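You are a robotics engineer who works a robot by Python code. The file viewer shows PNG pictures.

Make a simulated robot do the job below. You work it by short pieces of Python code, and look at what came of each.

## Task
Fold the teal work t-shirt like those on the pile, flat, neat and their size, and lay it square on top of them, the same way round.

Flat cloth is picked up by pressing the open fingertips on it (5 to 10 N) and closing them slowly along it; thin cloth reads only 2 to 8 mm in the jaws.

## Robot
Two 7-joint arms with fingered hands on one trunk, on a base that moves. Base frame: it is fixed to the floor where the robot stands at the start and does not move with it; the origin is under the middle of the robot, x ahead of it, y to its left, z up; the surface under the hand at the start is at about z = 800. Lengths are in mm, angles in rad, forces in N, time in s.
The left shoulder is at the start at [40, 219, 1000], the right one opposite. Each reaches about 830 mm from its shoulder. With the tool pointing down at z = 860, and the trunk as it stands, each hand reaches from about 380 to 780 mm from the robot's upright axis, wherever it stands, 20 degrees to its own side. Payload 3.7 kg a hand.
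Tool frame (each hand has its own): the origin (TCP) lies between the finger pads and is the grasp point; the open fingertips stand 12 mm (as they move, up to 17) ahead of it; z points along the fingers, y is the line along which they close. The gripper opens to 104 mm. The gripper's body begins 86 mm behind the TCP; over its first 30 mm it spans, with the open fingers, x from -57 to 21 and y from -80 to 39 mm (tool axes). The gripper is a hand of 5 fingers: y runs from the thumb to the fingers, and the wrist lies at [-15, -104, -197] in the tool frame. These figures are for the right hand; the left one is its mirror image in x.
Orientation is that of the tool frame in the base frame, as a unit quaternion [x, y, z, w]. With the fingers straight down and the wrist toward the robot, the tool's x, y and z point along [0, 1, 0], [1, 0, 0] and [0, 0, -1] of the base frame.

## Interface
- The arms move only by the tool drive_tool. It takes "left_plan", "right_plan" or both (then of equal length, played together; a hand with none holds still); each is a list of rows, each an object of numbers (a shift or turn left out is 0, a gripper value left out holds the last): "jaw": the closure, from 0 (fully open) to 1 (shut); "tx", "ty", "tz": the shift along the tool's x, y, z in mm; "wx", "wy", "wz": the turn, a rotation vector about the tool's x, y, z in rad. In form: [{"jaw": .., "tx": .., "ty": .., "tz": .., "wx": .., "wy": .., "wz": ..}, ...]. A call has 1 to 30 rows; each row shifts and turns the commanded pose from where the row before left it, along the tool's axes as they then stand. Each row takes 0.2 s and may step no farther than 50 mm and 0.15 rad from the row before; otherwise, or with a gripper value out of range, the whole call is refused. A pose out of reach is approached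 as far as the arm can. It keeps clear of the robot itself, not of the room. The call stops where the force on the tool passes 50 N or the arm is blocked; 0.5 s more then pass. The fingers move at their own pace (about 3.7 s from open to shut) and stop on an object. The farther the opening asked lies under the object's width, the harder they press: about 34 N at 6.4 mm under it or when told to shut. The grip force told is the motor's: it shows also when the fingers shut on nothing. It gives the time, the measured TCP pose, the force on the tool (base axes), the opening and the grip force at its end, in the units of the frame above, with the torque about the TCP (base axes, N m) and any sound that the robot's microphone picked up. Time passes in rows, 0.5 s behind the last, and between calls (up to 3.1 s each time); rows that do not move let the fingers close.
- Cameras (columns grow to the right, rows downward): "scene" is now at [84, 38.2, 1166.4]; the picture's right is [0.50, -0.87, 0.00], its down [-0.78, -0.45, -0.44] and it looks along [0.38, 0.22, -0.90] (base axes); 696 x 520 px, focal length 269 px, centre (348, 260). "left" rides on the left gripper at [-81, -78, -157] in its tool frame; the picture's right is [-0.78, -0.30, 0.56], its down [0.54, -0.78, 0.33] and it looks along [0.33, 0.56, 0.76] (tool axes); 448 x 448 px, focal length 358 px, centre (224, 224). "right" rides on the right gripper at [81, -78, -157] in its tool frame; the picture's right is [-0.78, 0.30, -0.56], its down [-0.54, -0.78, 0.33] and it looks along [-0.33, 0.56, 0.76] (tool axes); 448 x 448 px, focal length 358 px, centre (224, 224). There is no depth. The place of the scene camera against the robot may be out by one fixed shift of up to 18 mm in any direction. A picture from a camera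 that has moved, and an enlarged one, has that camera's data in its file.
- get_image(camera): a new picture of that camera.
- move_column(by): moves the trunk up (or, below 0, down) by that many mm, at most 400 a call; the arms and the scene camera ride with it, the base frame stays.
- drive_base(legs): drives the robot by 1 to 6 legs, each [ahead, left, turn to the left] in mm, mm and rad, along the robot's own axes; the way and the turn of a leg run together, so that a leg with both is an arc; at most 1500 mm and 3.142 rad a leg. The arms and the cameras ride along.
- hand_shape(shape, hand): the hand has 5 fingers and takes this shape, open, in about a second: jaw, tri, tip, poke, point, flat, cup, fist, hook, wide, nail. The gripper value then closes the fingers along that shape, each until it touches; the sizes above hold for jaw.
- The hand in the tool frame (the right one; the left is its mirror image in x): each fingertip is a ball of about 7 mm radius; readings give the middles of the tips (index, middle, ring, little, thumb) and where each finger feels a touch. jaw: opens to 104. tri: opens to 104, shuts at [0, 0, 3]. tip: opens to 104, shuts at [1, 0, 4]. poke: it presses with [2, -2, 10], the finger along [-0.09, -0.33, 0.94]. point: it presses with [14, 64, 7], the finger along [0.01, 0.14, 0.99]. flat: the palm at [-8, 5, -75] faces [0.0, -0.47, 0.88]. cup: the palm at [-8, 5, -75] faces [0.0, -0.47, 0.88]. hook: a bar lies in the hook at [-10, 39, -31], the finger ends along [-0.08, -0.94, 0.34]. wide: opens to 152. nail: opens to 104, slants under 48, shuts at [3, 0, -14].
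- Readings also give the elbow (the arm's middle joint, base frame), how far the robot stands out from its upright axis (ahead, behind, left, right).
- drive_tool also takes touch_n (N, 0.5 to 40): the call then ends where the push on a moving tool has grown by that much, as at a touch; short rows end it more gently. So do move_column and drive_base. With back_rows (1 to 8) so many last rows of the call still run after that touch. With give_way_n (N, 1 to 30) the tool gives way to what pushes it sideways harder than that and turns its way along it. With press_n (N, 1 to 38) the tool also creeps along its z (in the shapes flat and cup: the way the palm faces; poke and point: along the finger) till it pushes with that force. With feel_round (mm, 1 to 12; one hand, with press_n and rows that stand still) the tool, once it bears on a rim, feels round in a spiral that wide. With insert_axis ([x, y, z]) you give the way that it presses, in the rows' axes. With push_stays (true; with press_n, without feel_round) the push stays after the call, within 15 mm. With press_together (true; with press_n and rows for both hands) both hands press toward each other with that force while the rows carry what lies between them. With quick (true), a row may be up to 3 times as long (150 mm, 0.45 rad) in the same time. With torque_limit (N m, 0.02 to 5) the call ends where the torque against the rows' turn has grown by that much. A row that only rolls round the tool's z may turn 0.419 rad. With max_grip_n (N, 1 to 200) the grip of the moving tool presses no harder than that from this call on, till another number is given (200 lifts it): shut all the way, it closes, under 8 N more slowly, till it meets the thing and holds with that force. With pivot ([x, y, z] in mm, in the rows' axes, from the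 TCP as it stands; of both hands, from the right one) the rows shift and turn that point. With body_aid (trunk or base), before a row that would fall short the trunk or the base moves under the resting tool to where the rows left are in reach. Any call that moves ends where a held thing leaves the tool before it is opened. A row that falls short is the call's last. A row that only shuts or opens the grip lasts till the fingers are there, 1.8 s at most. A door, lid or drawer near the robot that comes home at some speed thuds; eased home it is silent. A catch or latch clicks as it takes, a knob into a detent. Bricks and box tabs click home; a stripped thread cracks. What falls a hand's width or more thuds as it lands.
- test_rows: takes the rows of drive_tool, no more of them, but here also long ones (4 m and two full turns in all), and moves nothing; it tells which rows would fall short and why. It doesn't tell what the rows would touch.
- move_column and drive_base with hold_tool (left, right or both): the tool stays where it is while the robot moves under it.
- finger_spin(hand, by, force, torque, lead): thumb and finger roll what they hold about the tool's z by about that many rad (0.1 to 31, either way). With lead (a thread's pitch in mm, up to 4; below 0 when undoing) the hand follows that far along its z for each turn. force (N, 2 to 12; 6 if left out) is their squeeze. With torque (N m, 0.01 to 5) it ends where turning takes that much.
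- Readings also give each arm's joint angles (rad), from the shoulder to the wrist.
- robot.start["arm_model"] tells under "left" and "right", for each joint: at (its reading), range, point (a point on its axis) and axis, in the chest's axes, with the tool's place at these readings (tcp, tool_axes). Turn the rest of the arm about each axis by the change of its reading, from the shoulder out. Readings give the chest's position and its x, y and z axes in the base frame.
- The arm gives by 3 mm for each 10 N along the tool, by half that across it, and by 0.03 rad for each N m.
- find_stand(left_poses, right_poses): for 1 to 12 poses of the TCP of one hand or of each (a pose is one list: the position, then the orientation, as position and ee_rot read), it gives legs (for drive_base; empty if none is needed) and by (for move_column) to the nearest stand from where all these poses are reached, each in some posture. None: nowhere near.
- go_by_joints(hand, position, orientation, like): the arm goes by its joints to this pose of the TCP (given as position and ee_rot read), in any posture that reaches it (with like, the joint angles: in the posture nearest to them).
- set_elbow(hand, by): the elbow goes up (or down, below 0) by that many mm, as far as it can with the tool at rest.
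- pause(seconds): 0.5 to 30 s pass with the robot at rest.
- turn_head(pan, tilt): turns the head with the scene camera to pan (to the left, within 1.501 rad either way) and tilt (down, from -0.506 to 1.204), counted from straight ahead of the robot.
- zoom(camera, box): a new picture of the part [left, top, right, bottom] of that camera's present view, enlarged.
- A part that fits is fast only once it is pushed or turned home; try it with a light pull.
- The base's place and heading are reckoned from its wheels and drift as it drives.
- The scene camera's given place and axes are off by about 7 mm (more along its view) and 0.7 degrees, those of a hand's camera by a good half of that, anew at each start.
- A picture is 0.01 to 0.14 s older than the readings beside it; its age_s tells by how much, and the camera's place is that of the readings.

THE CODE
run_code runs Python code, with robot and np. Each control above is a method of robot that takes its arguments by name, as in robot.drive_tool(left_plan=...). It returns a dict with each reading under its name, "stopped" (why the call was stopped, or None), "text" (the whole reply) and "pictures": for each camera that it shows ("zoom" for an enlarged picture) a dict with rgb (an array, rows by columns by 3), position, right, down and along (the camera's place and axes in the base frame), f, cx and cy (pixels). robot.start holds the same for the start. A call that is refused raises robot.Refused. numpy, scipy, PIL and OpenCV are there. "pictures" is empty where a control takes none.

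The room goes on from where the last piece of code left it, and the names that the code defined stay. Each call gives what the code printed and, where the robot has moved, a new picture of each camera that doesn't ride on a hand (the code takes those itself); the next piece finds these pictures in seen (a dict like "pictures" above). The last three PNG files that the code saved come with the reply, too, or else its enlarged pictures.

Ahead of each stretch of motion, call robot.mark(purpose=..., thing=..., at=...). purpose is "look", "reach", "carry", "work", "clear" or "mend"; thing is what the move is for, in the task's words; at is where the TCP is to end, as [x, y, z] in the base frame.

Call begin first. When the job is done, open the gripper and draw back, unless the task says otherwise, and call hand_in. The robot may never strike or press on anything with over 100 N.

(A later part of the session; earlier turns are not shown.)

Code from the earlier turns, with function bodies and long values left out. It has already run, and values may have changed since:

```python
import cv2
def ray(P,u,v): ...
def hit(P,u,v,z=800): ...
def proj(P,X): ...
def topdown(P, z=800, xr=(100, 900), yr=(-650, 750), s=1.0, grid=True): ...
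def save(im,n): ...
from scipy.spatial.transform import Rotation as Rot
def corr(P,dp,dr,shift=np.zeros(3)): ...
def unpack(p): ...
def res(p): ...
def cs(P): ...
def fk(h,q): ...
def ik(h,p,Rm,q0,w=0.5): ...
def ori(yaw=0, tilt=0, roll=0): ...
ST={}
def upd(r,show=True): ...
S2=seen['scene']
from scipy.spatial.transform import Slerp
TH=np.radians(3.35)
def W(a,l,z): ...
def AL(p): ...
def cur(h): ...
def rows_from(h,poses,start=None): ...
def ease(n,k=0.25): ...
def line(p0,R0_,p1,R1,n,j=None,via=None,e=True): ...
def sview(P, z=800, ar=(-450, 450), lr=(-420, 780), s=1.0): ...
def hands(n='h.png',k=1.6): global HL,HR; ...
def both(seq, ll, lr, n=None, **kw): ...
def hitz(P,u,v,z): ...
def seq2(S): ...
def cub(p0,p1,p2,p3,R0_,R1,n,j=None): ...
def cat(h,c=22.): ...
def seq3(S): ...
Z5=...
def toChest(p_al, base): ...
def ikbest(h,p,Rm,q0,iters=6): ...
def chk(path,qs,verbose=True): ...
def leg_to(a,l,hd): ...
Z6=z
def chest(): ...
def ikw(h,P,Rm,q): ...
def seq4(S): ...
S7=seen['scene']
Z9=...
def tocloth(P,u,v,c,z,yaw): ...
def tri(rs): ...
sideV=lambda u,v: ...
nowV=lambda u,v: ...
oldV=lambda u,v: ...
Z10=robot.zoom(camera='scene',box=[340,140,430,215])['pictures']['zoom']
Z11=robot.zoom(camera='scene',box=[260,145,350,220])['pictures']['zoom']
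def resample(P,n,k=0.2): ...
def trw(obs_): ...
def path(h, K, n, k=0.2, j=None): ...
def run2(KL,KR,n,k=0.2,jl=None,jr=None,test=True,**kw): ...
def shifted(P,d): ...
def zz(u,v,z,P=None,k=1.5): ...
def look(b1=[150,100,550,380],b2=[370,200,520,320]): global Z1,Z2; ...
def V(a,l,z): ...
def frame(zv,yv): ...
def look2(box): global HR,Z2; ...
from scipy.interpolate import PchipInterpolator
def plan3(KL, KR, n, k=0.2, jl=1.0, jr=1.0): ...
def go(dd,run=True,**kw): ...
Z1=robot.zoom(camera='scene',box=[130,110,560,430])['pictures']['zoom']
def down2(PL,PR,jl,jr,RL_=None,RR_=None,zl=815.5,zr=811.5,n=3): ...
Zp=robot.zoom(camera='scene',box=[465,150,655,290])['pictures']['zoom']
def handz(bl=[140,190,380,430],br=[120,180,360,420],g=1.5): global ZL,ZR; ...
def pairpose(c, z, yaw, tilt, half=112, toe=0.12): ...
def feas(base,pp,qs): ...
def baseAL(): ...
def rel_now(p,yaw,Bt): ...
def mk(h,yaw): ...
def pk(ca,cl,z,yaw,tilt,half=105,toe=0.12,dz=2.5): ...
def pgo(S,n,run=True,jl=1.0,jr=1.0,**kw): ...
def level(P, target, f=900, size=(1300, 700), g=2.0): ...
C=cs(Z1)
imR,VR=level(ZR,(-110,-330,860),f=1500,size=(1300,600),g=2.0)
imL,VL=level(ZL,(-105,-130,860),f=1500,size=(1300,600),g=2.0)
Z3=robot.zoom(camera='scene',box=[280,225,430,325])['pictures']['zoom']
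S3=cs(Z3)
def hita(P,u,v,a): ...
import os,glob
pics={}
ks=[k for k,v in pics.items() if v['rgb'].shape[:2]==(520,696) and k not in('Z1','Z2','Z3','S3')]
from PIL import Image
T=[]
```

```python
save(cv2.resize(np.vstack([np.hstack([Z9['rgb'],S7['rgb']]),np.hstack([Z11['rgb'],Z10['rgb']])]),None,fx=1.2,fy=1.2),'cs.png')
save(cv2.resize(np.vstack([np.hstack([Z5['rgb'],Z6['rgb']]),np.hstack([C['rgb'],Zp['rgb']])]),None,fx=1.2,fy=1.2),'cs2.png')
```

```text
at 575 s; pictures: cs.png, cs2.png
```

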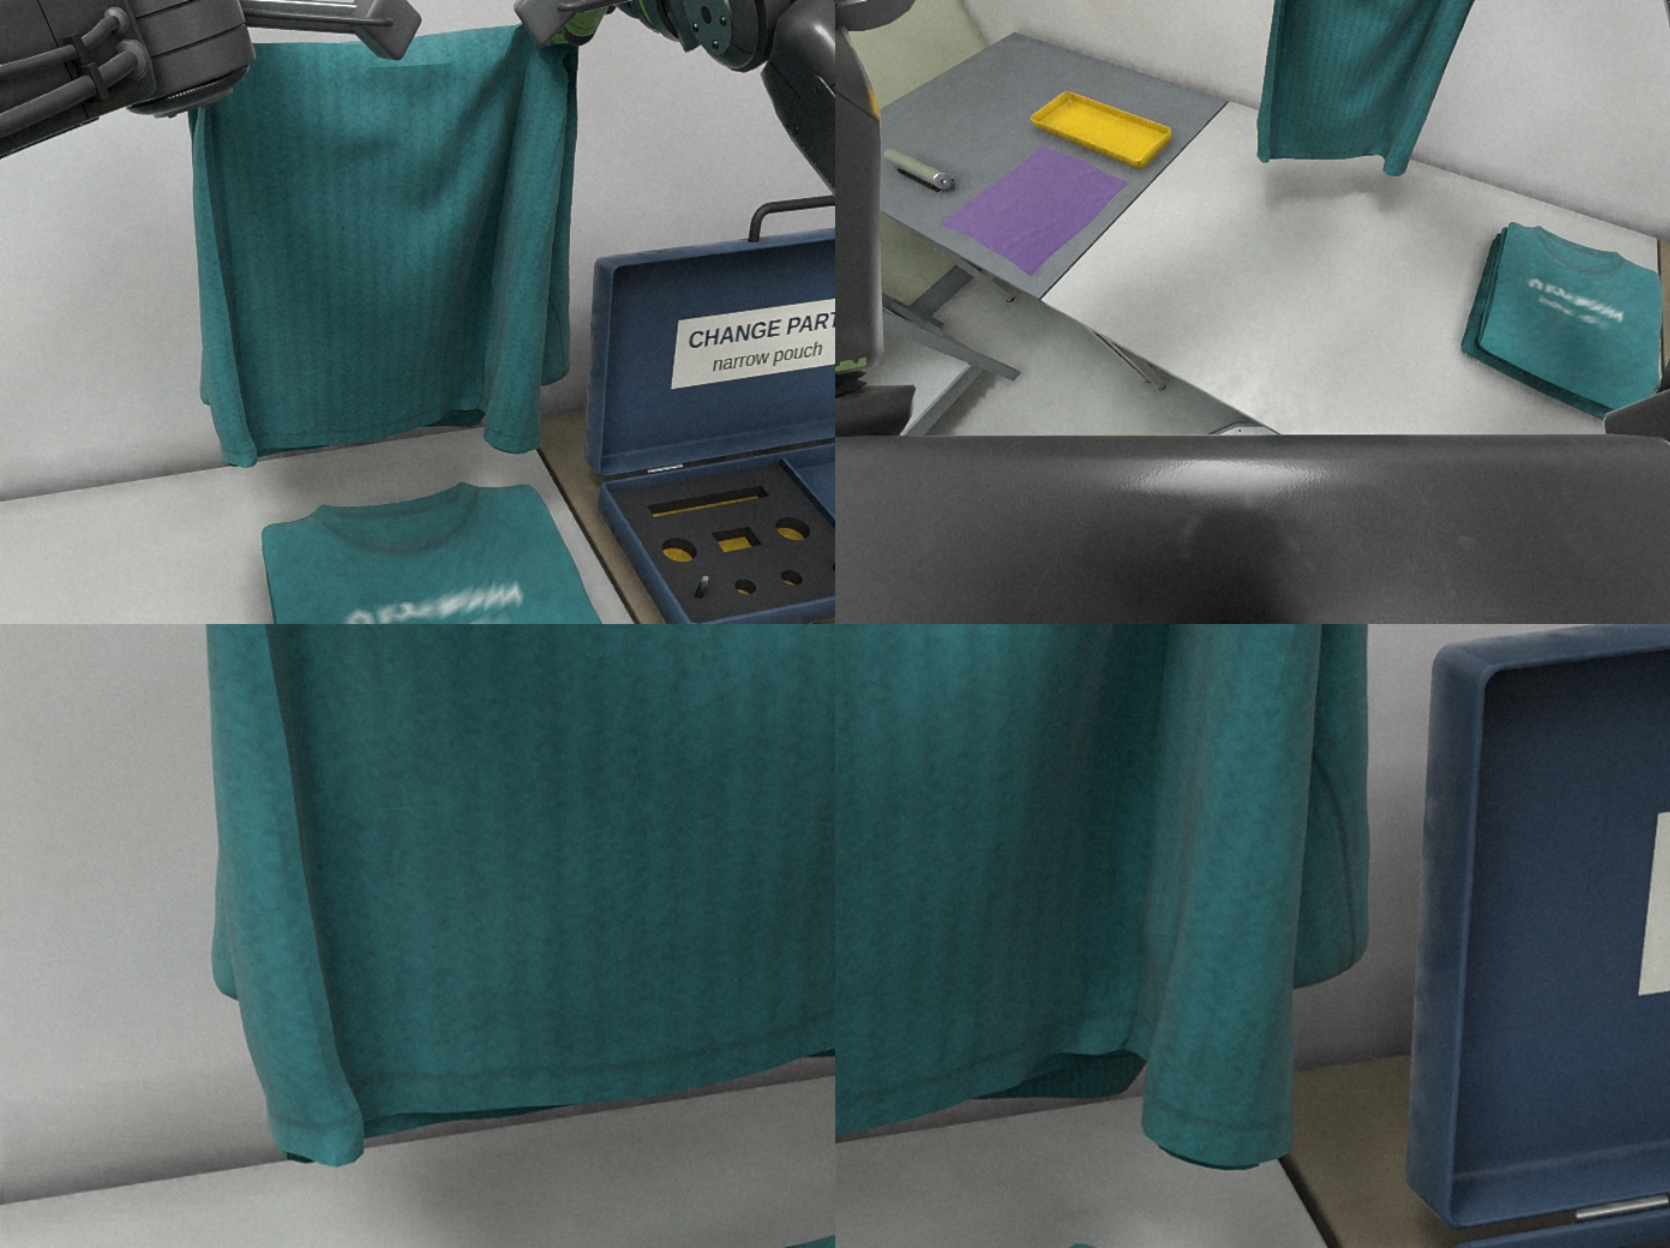

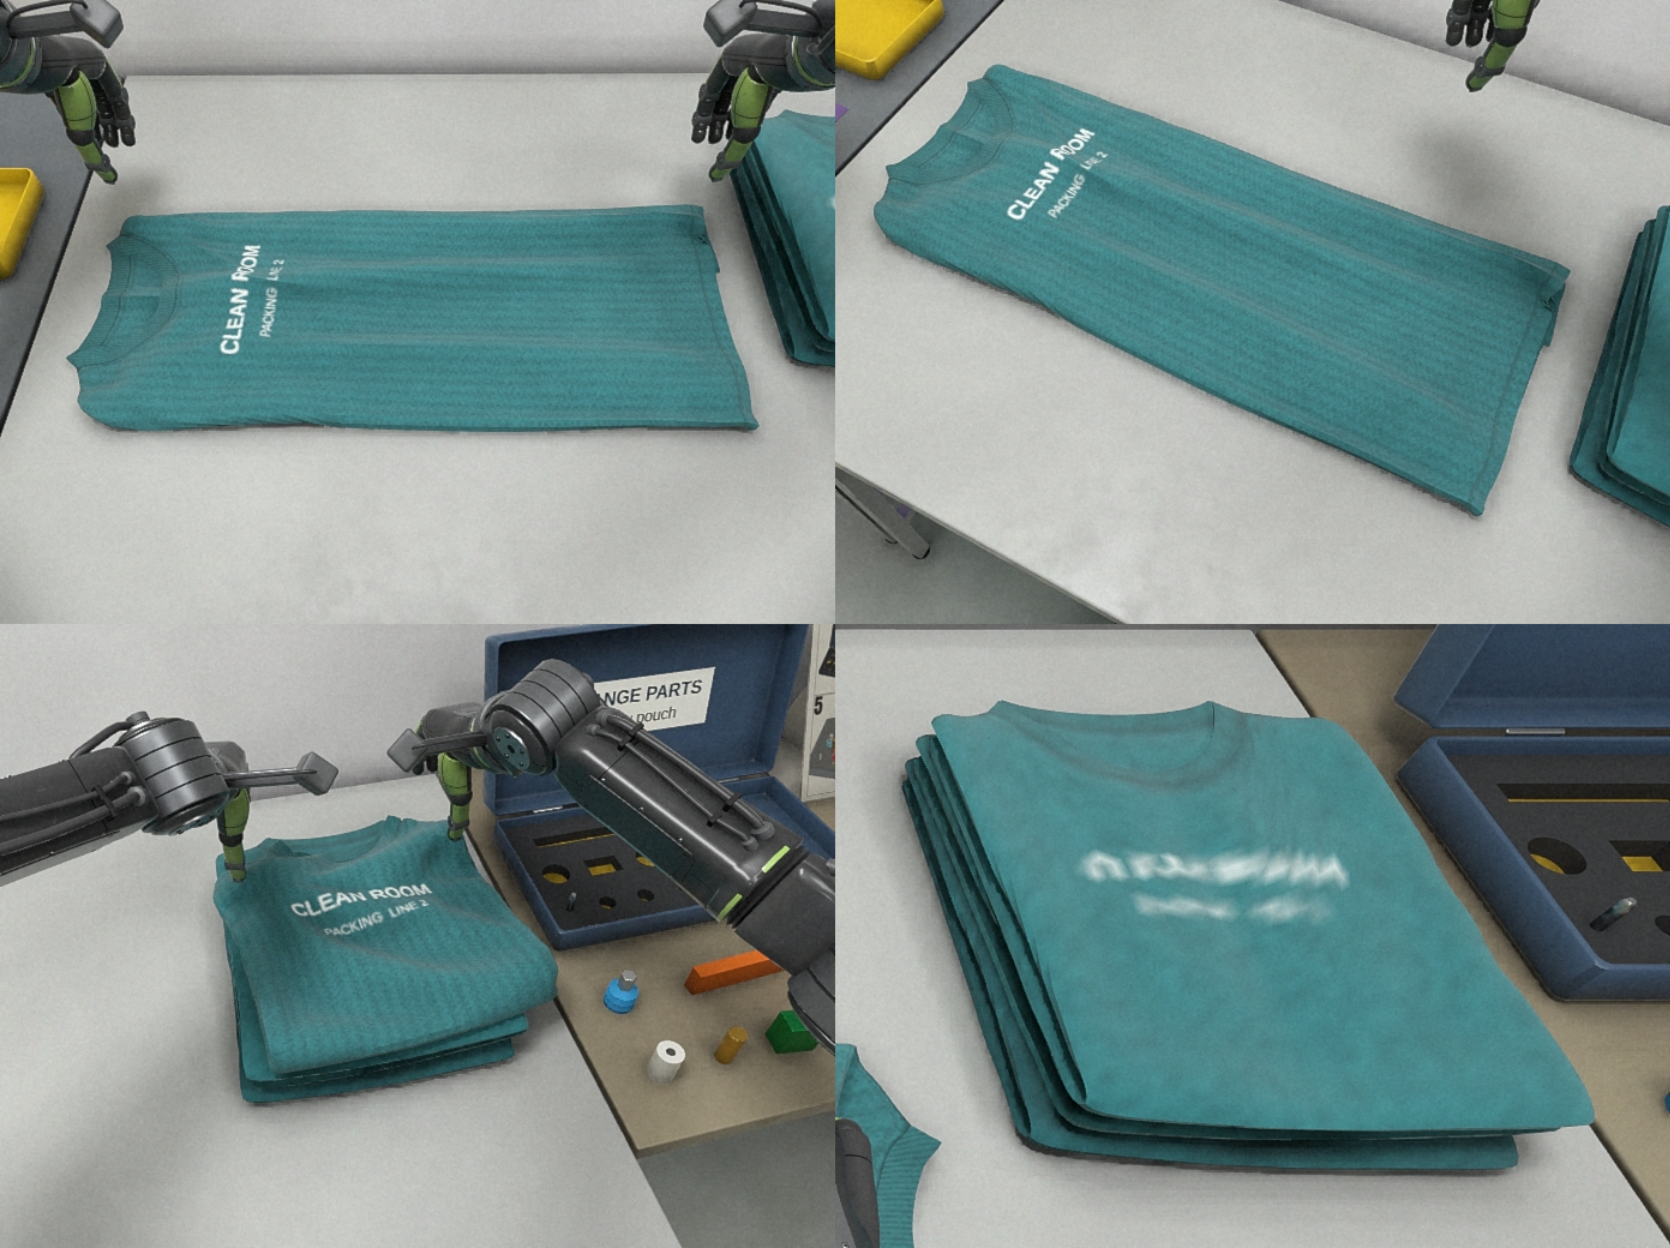

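```python
for z in(875,885,895):
    print(z,'C',hitz(S3,315/2,192/2,z),'N-R',hitz(S3,560/2,142/2,z),'M',hitz(S3,765/2,120/2,z))
print('tri', trw([(S3,315/2,192/2),(VL,920,92)]))
im=sview(cs(Z1),z=875,ar=(-200,300),lr=(-450,20),s=2.0); save(im,'z.png')
im=sview(cs(S2),z=800,ar=(-400,400),lr=(-100,800),s=1.2); save(im,'z2.png')
```

```text
875 C [  71. -160.  875.] N-R [  72. -235.  875.] M [  64. -297.  875.]
885 C [  60. -159.  885.] N-R [  61. -233.  885.] M [  54. -294.  885.]
895 C [  50. -158.  895.] N-R [  51. -230.  895.] M [  44. -290.  895.]
tri (array([  48., -166.,  898.]), [8, 8])
at 575 s; pictures: z.png, z2.png
```

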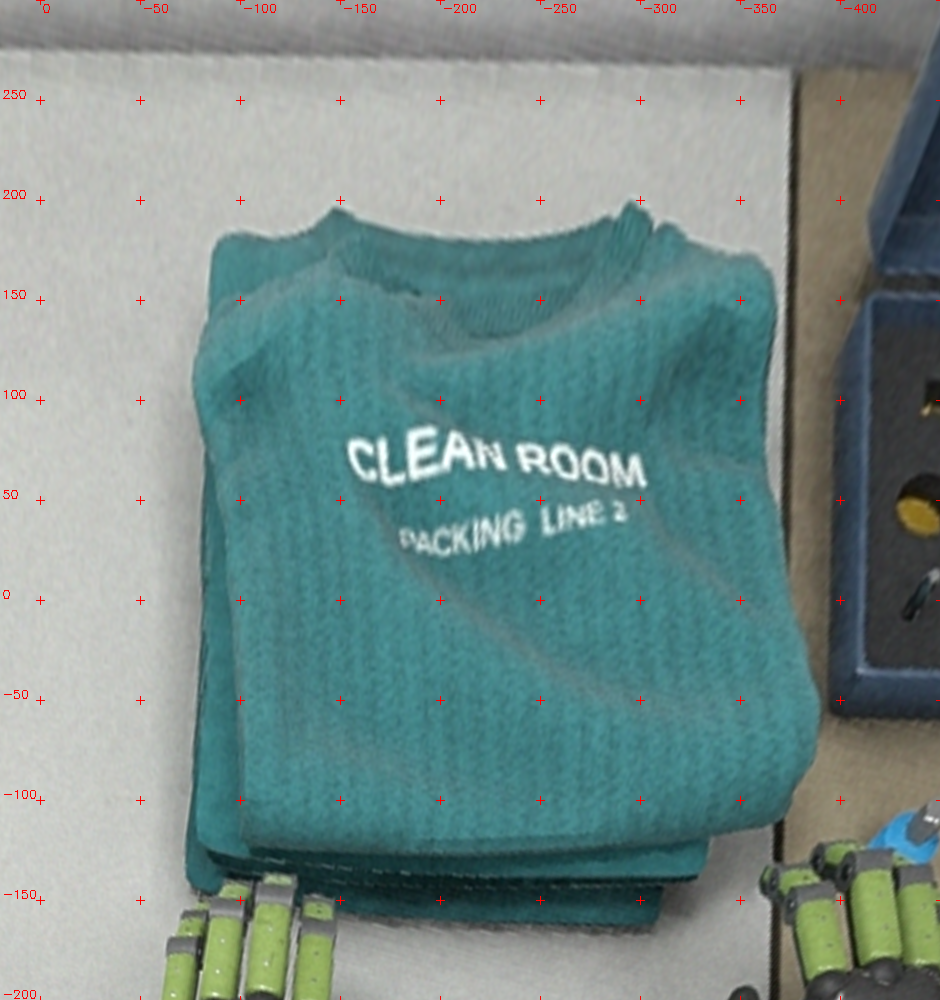

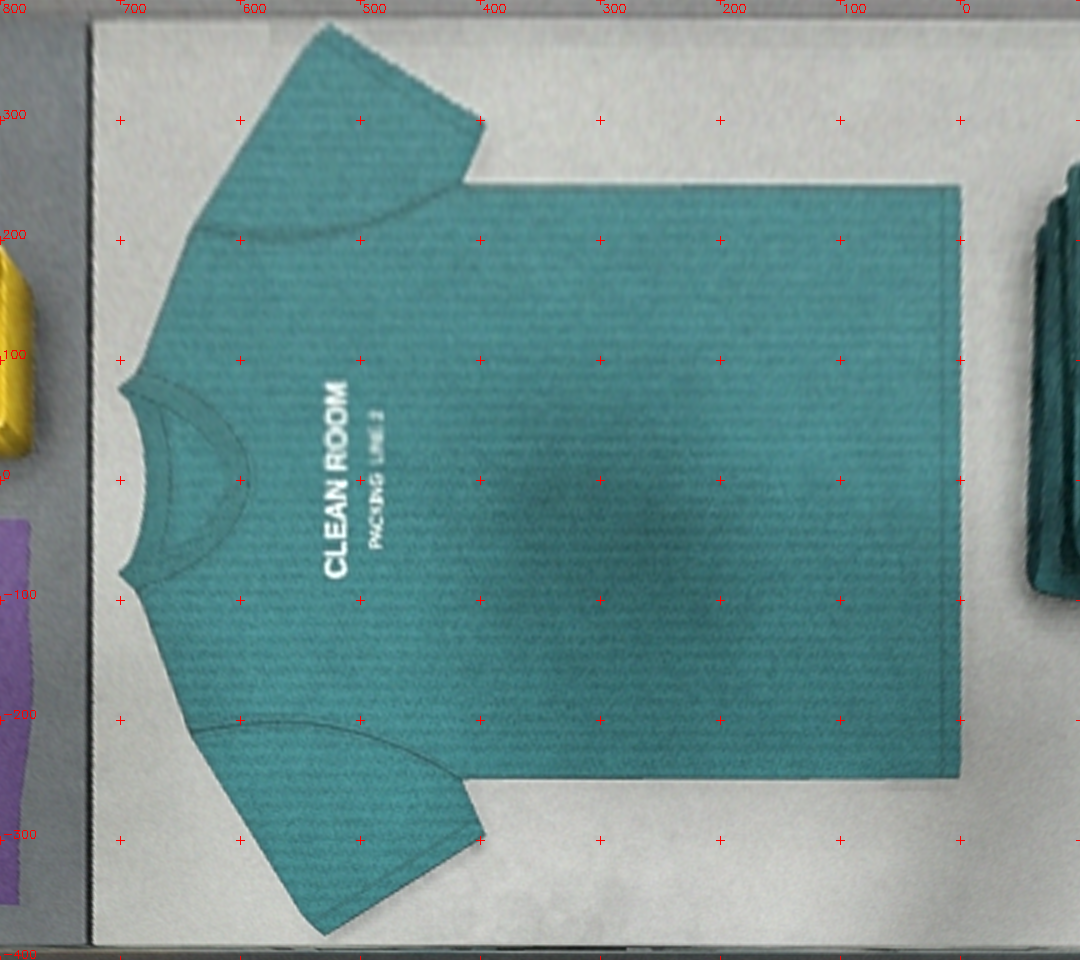

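```python
def tips(h):
    p,R=cur(h); return [p+R@np.array(f) for f in ST[h+'_fingertips']]
def lv(h,target,box=None,f=1500,size=(1300,700),g=1.6,n=None):
    box=box or ([60,130,320,390] if h=='right' else [128,130,388,390])
    Z=robot.zoom(camera=h,box=box)['pictures']['zoom']
    im,V=level(Z,target,f=f,size=size,g=g); im=im.copy()
    for t in tips(h):
        u,v=proj(V,t); d=(t-V['position'])@V['along']; cv2.circle(im,(int(u),int(v)),int(7*f/d),(255,255,0),1)
    if n: save(im,n)
    return V
robot.mark(purpose="mend",thing="teal work t-shirt",at=W(-89,-359,874).tolist())
def one(h,K,n,j,run=True,**kw):
    p,R=cur(h)
    A=np.array([[*AL(p),p[2]]]+[list(x[:3]) for x in K],float); RA=[R]+[ori(TH+x[3],x[4],x[5] if len(x)>5 else 0) for x in K]
    d=np.r_[0,np.cumsum(np.maximum(np.linalg.norm(np.diff(A,axis=0),axis=1),1.0))]
    s=np.minimum(np.minimum(ease(n,0.2),1)*d[-1],d[-1])
    rows=rows_from(h,[(W(*x),Rm,jj) for x,Rm,jj in zip(PchipInterpolator(d,A)(s),Slerp(d,Rot.from_matrix(RA))(s).as_matrix(),np.broadcast_to(j,n))])
    return go({h+'_plan':rows},run=run,**kw)
r=one('right',[(-122,-360,874,0.12,1.05)],6,0.35)
VR=lv('right',(-110,-360,868),n='r.png')
print([np.r_[AL(t),t[2]].round() for t in tips('right')])
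```

```text
t 576.8 stopped None base [-66.2, -294.3, 0.043] chest z 1195.6
  left [316.6, -314.9, 883.9] yaw/roll/tilt [-0.06   0.001  1.051] F [-1.9, 0.7, 1.1] w 44.6 g 0.0 q [-0.037, 0.197, -1.124, 1.869, -1.604, -1.03, 1.525]
  right [399.5, -544.1, 874.2] yaw/roll/tilt [0.18  0.002 1.051] F [-1.4, 0.5, -0.2] w 68.2 g 0.0 q [-0.396, 0.396, 0.028, 1.922, 0.223, 0.19, 0.154]
  extra {"right joints allow a turn about the tool's z of": [0.524, -4.538]}
[array([ -99., -351.,  907.]), array([ -97., -367.,  908.]), array([ -98., -385.,  910.]), array([-107., -399.,  915.]), array([-140., -361.,  837.])]
at 577 s; pictures: scene, r.png
```

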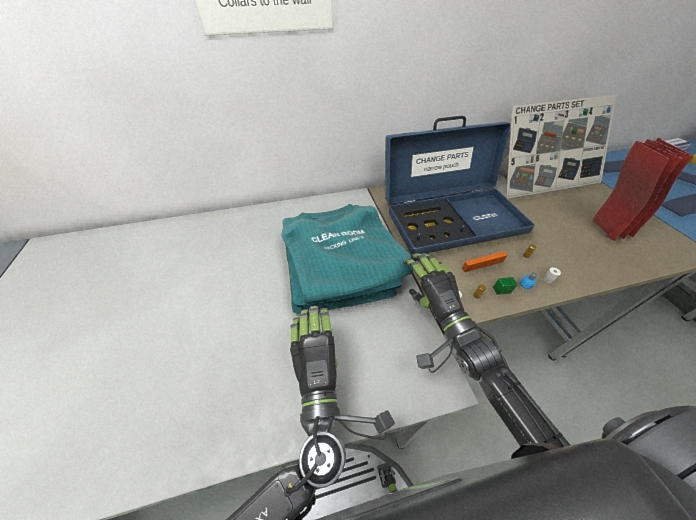

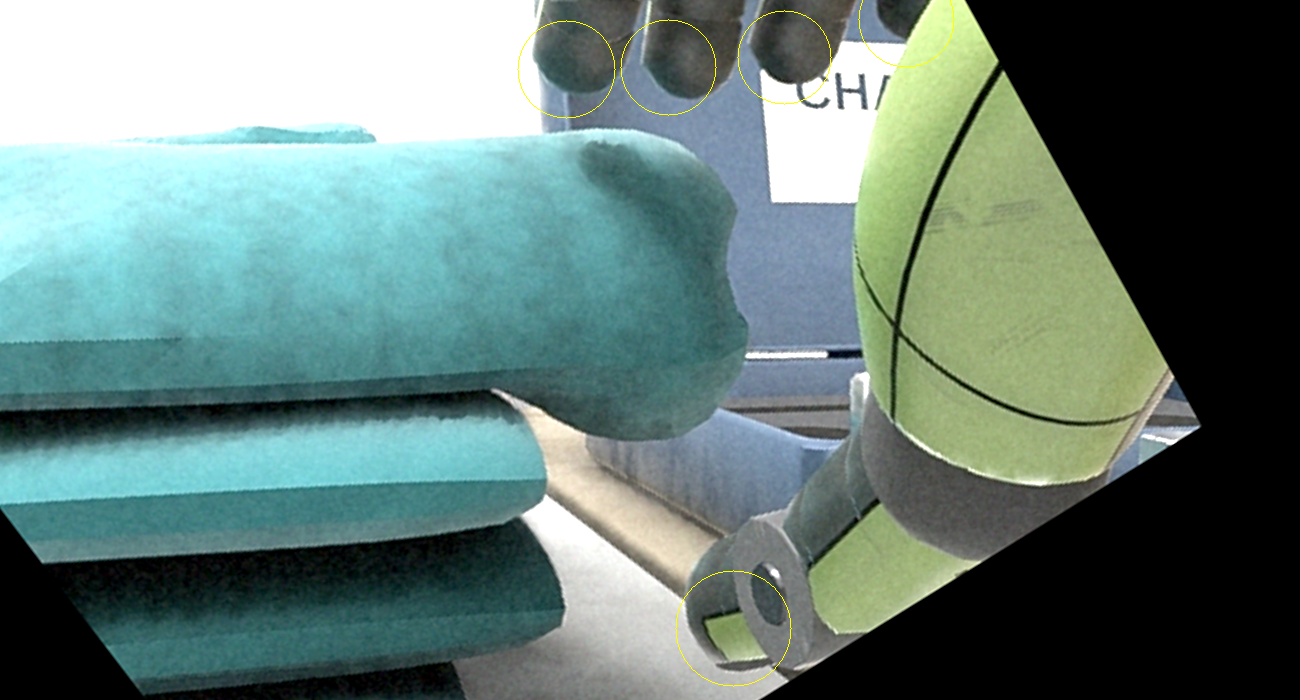

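```python
def fpose(F,D,yaw,tilt):
    R=ori(TH+yaw,tilt,0); return W(*F)-R@np.array([0,D/2,4.0]),R
def jaw_of(D): return float(np.clip(1-(D-14)/104.0,0,1))
yaw,tilt=0.12,1.05
p,R=cur('right'); P=[]
P1,R1=fpose((-64,-357,906),82,yaw,tilt)
for s in(0.2,0.55,0.85,1.0): P.append((p+(P1-p)*s,R1,0.35))
for s in np.linspace(1/6,1,6):
    D=82-33*s; P.append((*fpose((-64-2*s,-357,906-28*s),D,yaw,tilt),jaw_of(D)))
for s in np.linspace(1/5,1,5):
    D=49-26*s; P.append((*fpose((-66,-357,878+3*s),D,yaw,tilt),jaw_of(D)))
P+= [(P[-1][0],R1,1.0)]*2
print([np.r_[AL(x[0]),x[0][2]].round().tolist() for x in P])
r=go({'right_plan':rows_from('right',P)},max_grip_n=12)
VR=lv('right',(-90,-360,868),n='r.png')
Z1=robot.zoom(camera='scene',box=[270,190,450,330])['pictures']['zoom']; save(cv2.resize(Z1['rgb'],None,fx=1.7,fy=1.7,interpolation=cv2.INTER_CUBIC),'z.png')
print([np.r_[AL(t),t[2]].round() for t in tips('right')],{k:v for k,v in ST.items() if 'touch' in k})
```

```text
[[-115.0, -359.0, 874.0], [-103.0, -360.0, 873.0], [-93.0, -360.0, 873.0], [-88.0, -360.0, 872.0], [-87.0, -360.0, 870.0], [-86.0, -360.0, 868.0], [-85.0, -359.0, 866.0], [-84.0, -359.0, 863.0], [-83.0, -359.0, 861.0], [-82.0, -359.0, 859.0], [-80.0, -359.0, 862.0], [-79.0, -359.0, 864.0], [-78.0, -358.0, 867.0], [-76.0, -358.0, 870.0], [-75.0, -358.0, 873.0], [-75.0, -358.0, 873.0], [-75.0, -358.0, 873.0]]
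t 581.0 stopped None base [-66.2, -294.3, 0.043] chest z 1195.6
  left [316.8, -314.9, 883.9] yaw/roll/tilt [-0.06   0.001  1.051] F [-2.0, 0.7, 1.0] w 44.6 g 0.0 q [-0.037, 0.197, -1.124, 1.869, -1.604, -1.03, 1.525]
  right [445.8, -541.1, 873.1] yaw/roll/tilt [0.181 0.001 1.052] F [-1.1, 0.6, 0.1] w 13.6 g 12.1 q [-0.237, 0.4, -0.023, 1.808, 0.223, 0.155, 0.161]
  extra {'left_mean force': [-1.94, 0.64, 1.12], 'right_mean force': [-1.12, 0.72, 0.05], "right joints allow a turn about the tool's z of": [0.524, -4.712]}
[array([ -66., -352.,  882.]), array([ -65., -369.,  883.]), array([ -68., -385.,  881.]), array([ -74., -401.,  889.]), array([ -78., -357.,  865.])] {'left_touch': [[-9.4, 13.8, 12.4], None, None, None, None]}
at 581 s; pictures: scene, r.png, z.png
```

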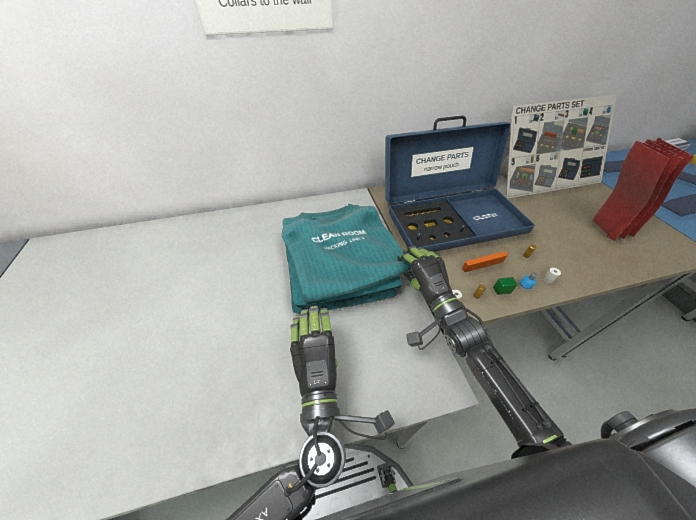

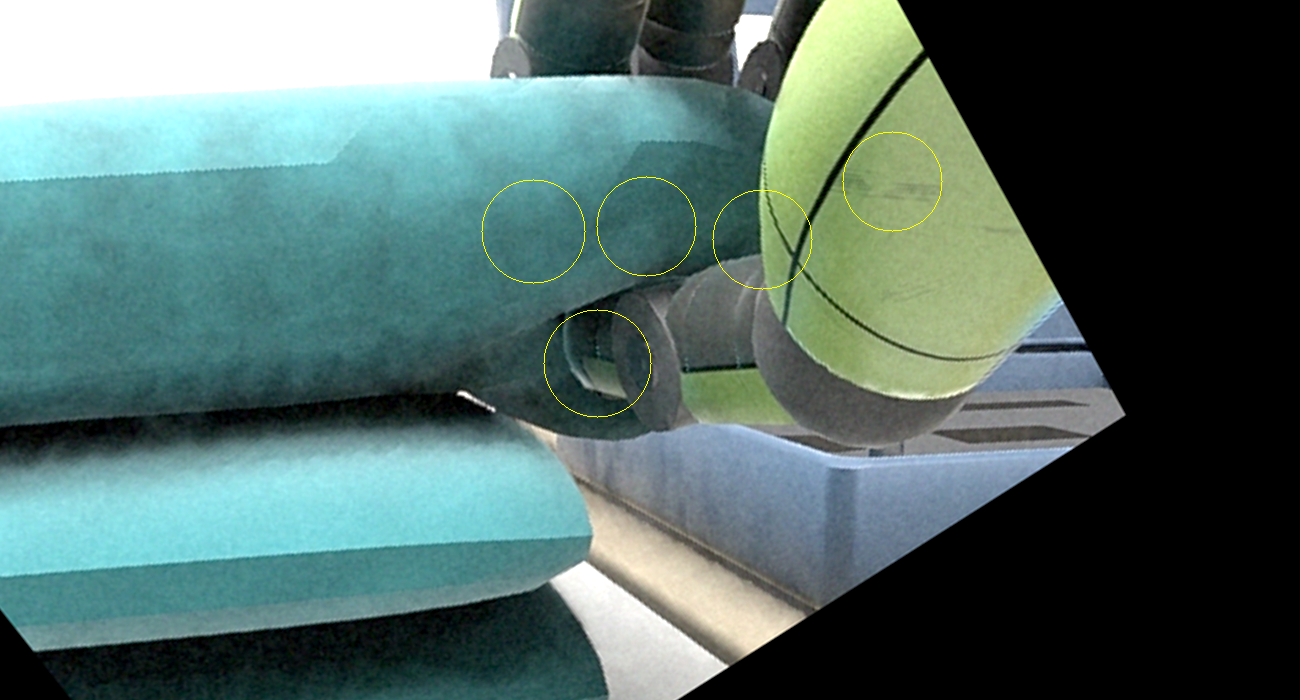

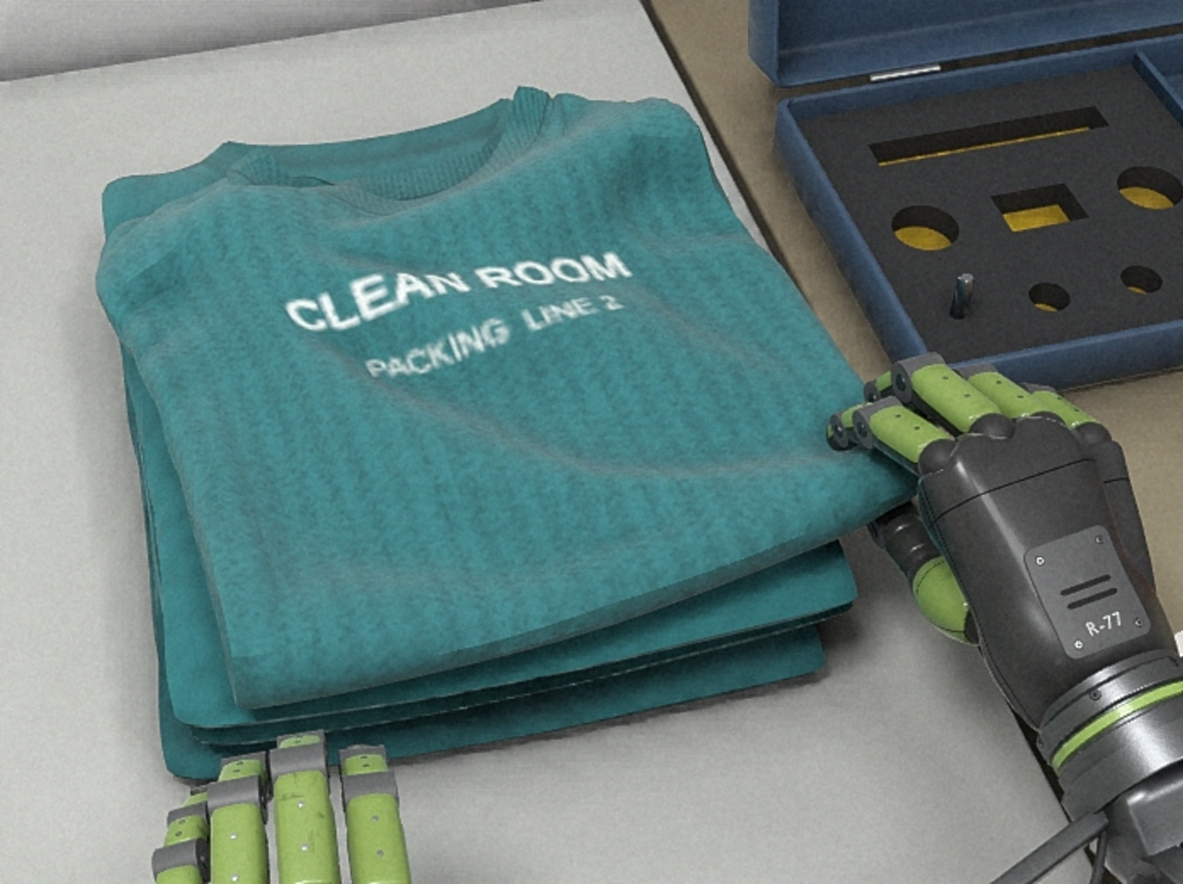

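```python
robot.mark(purpose="mend",thing="teal work t-shirt",at=W(-135,-368,878).tolist())
r=one('right',[(-135,-368,878,0.12,1.05)],8,1.0)
VL=lv('left',(-110,-130,868),n='l.png')
Z1=robot.zoom(camera='scene',box=[270,190,450,330])['pictures']['zoom']; save(cv2.resize(Z1['rgb'],None,fx=1.7,fy=1.7,interpolation=cv2.INTER_CUBIC),'z.png')
save(sview(cs(Z1),z=870,ar=(-200,300),lr=(-450,20),s=2.0),'z2.png')
```

```text
t 582.9 stopped None base [-66.2, -294.3, 0.043] chest z 1195.6
  left [316.5, -314.9, 884.0] yaw/roll/tilt [-0.06   0.001  1.051] F [-1.9, 0.7, 1.2] w 44.6 g 0.0 q [-0.037, 0.197, -1.124, 1.869, -1.604, -1.03, 1.525]
  right [386.1, -553.2, 878.0] yaw/roll/tilt [0.178 0.001 1.053] F [-0.5, 0.9, -0.2] w 9.0 g 11.7 q [-0.449, 0.415, 0.056, 1.951, 0.232, 0.204, 0.168]
  extra {"right joints allow a turn about the tool's z of": [0.698, -4.014]}
at 583 s; pictures: scene, l.png, z.png, z2.png
```

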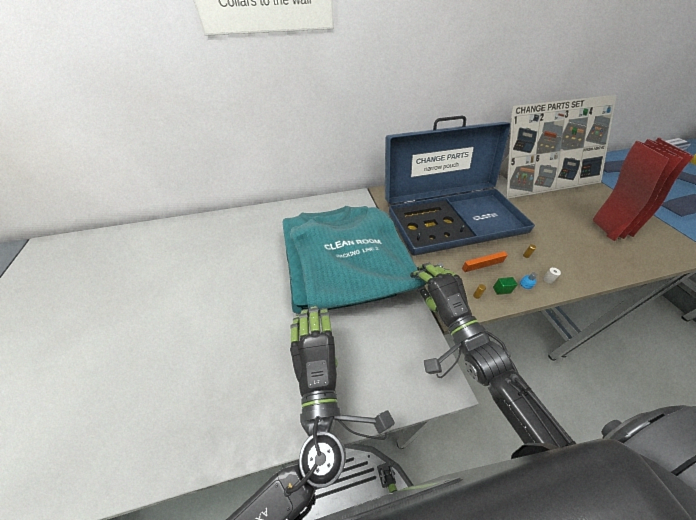

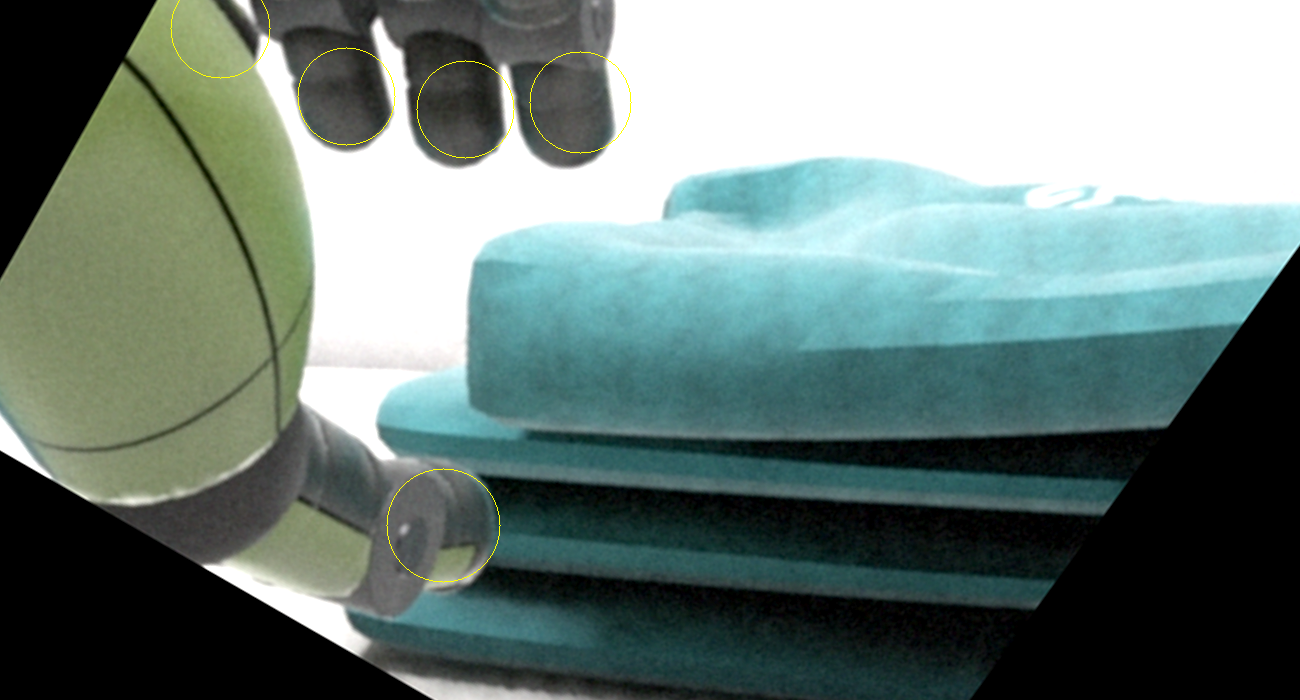

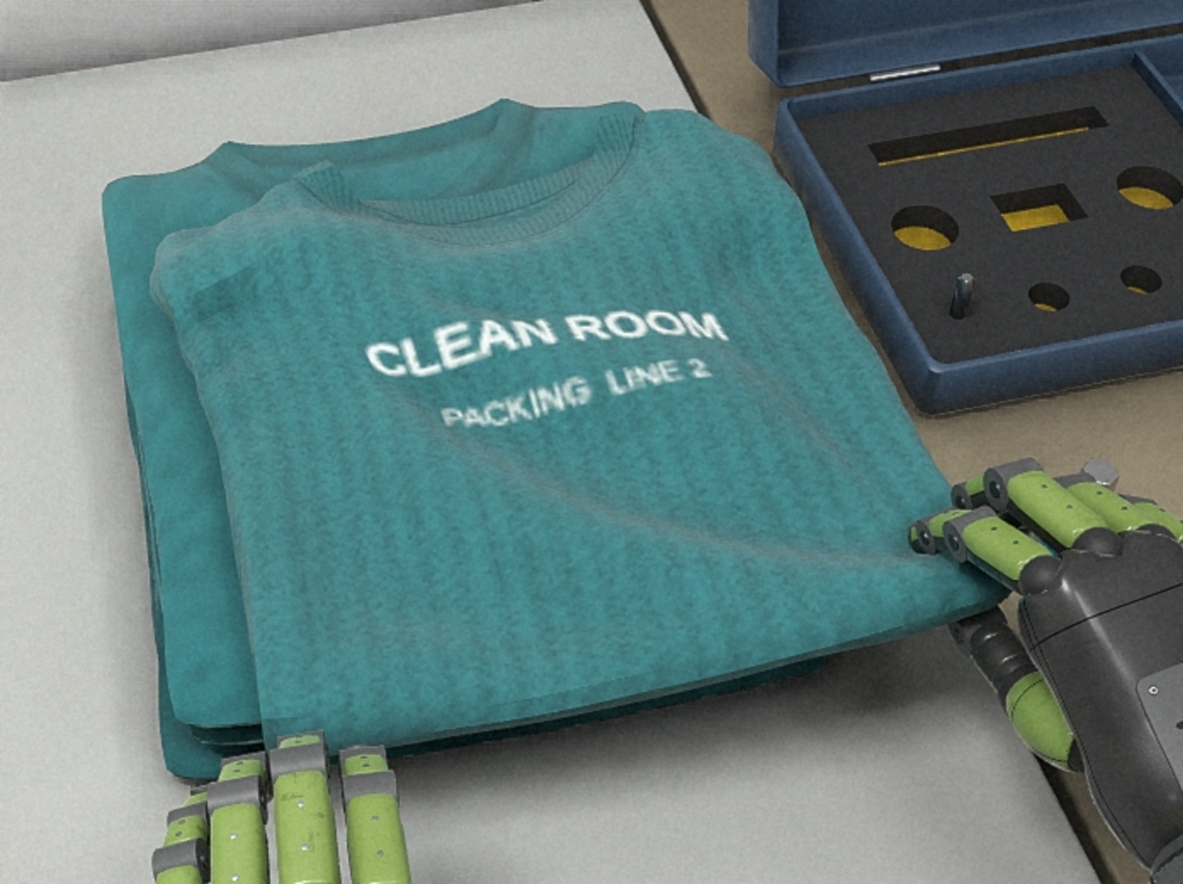

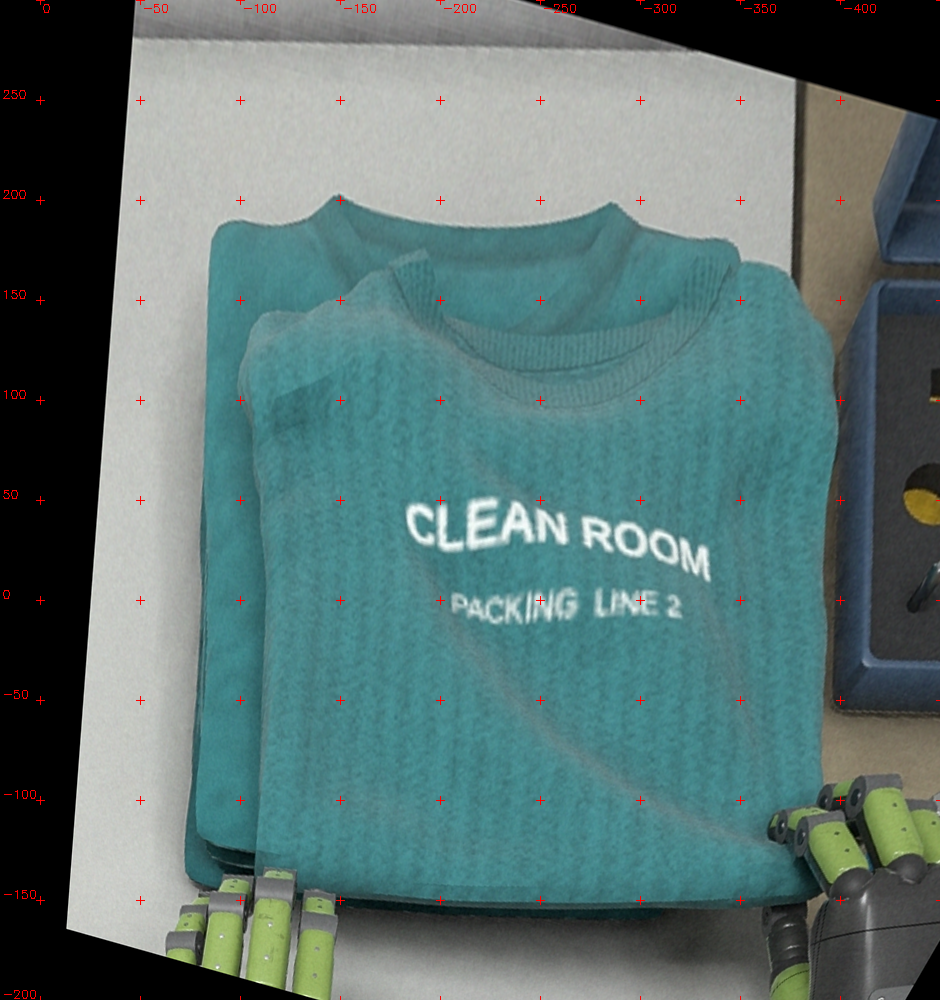

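```python
robot.mark(purpose="mend",thing="teal work t-shirt",at=W(-111,-126,877).tolist())
yaw,tilt=-0.12,1.05
p,R=cur('left'); P=[]
P1,R1=fpose((-101,-127,904),68,yaw,tilt)
for s in(0.12,0.35,0.62,0.86,1.0): P.append((p+(P1-p)*s,R1,jaw_of(68)))
for s in np.linspace(1/4,1,4):
    D=68-23*s; P.append((*fpose((-101-1*s,-127,904-20*s),D,yaw,tilt),jaw_of(D)))
for s in np.linspace(1/4,1,4):
    D=45-22*s; P.append((*fpose((-102,-127,884+3*s),D,yaw,tilt),jaw_of(D)))
P+= [(P[-1][0],R1,1.0)]*2
r=go({'left_plan':rows_from('left',P)},max_grip_n=12)
VL=lv('left',(-120,-130,868),n='l.png')
if r is not None and ST['left_grip_width']>5:
    pl,_=cur('left'); pr,_=cur('right'); al,ar=AL(pl),AL(pr)
    robot.mark(purpose="mend",thing="teal work t-shirt",at=W(al[0]-60,al[1]+40,880).tolist())
    r=go(plan3([(al[0]-60,al[1]+41,881,-0.12,1.05,0)],[(ar[0]-56,ar[1]+40,877,0.12,1.05,0)],10))
Z1=robot.zoom(camera='scene',box=[260,190,450,340])['pictures']['zoom']; save(cv2.resize(Z1['rgb'],None,fx=1.7,fy=1.7,interpolation=cv2.INTER_CUBIC),'z.png')
save(sview(cs(Z1),z=870,ar=(-250,250),lr=(-450,20),s=2.0),'z2.png')
```

```text
t 587.8 stopped None base [-66.2, -294.3, 0.043] chest z 1195.4
  left [396.7, -310.8, 879.1] yaw/roll/tilt [-0.06   0.001  1.051] F [-2.1, 0.5, 1.7] w 7.4 g 11.5 q [0.127, 0.154, -1.033, 1.717, -1.482, -0.939, 1.567]
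  right [386.8, -553.2, 877.7] yaw/roll/tilt [0.18  0.002 1.051] F [-0.9, 1.1, -0.1] w 9.0 g 12.2 q [-0.447, 0.415, 0.056, 1.953, 0.232, 0.204, 0.168]
  extra {'left_mean force': [-1.91, 0.5, 1.53], 'right_mean force': [-0.75, 0.94, -0.12], "left joints allow a turn about the tool's z of": [5.236, -0.698]}
t 590.7 stopped None base [-66.2, -294.3, 0.043] chest z 1195.4
  left [335.3, -273.2, 881.0] yaw/roll/tilt [-0.062  0.     1.053] F [-1.5, 0.3, 1.2] w 5.1 g 12.0 q [-0.019, 0.305, -1.061, 1.918, -1.546, -0.986, 1.573]
  right [327.8, -516.0, 877.7] yaw/roll/tilt [ 0.176 -0.007  1.049] F [-1.0, 0.6, -0.1] w 9.1 g 12.5 q [-0.628, 0.3, 0.042, 2.091, 0.175, 0.241, 0.087]
  extra {"left joints allow a turn about the tool's z of": [4.887, -1.047], "right joints allow a turn about the tool's z of": [0.524, -1.571]}
at 591 s; pictures: scene, l.png, z.png, z2.png
```

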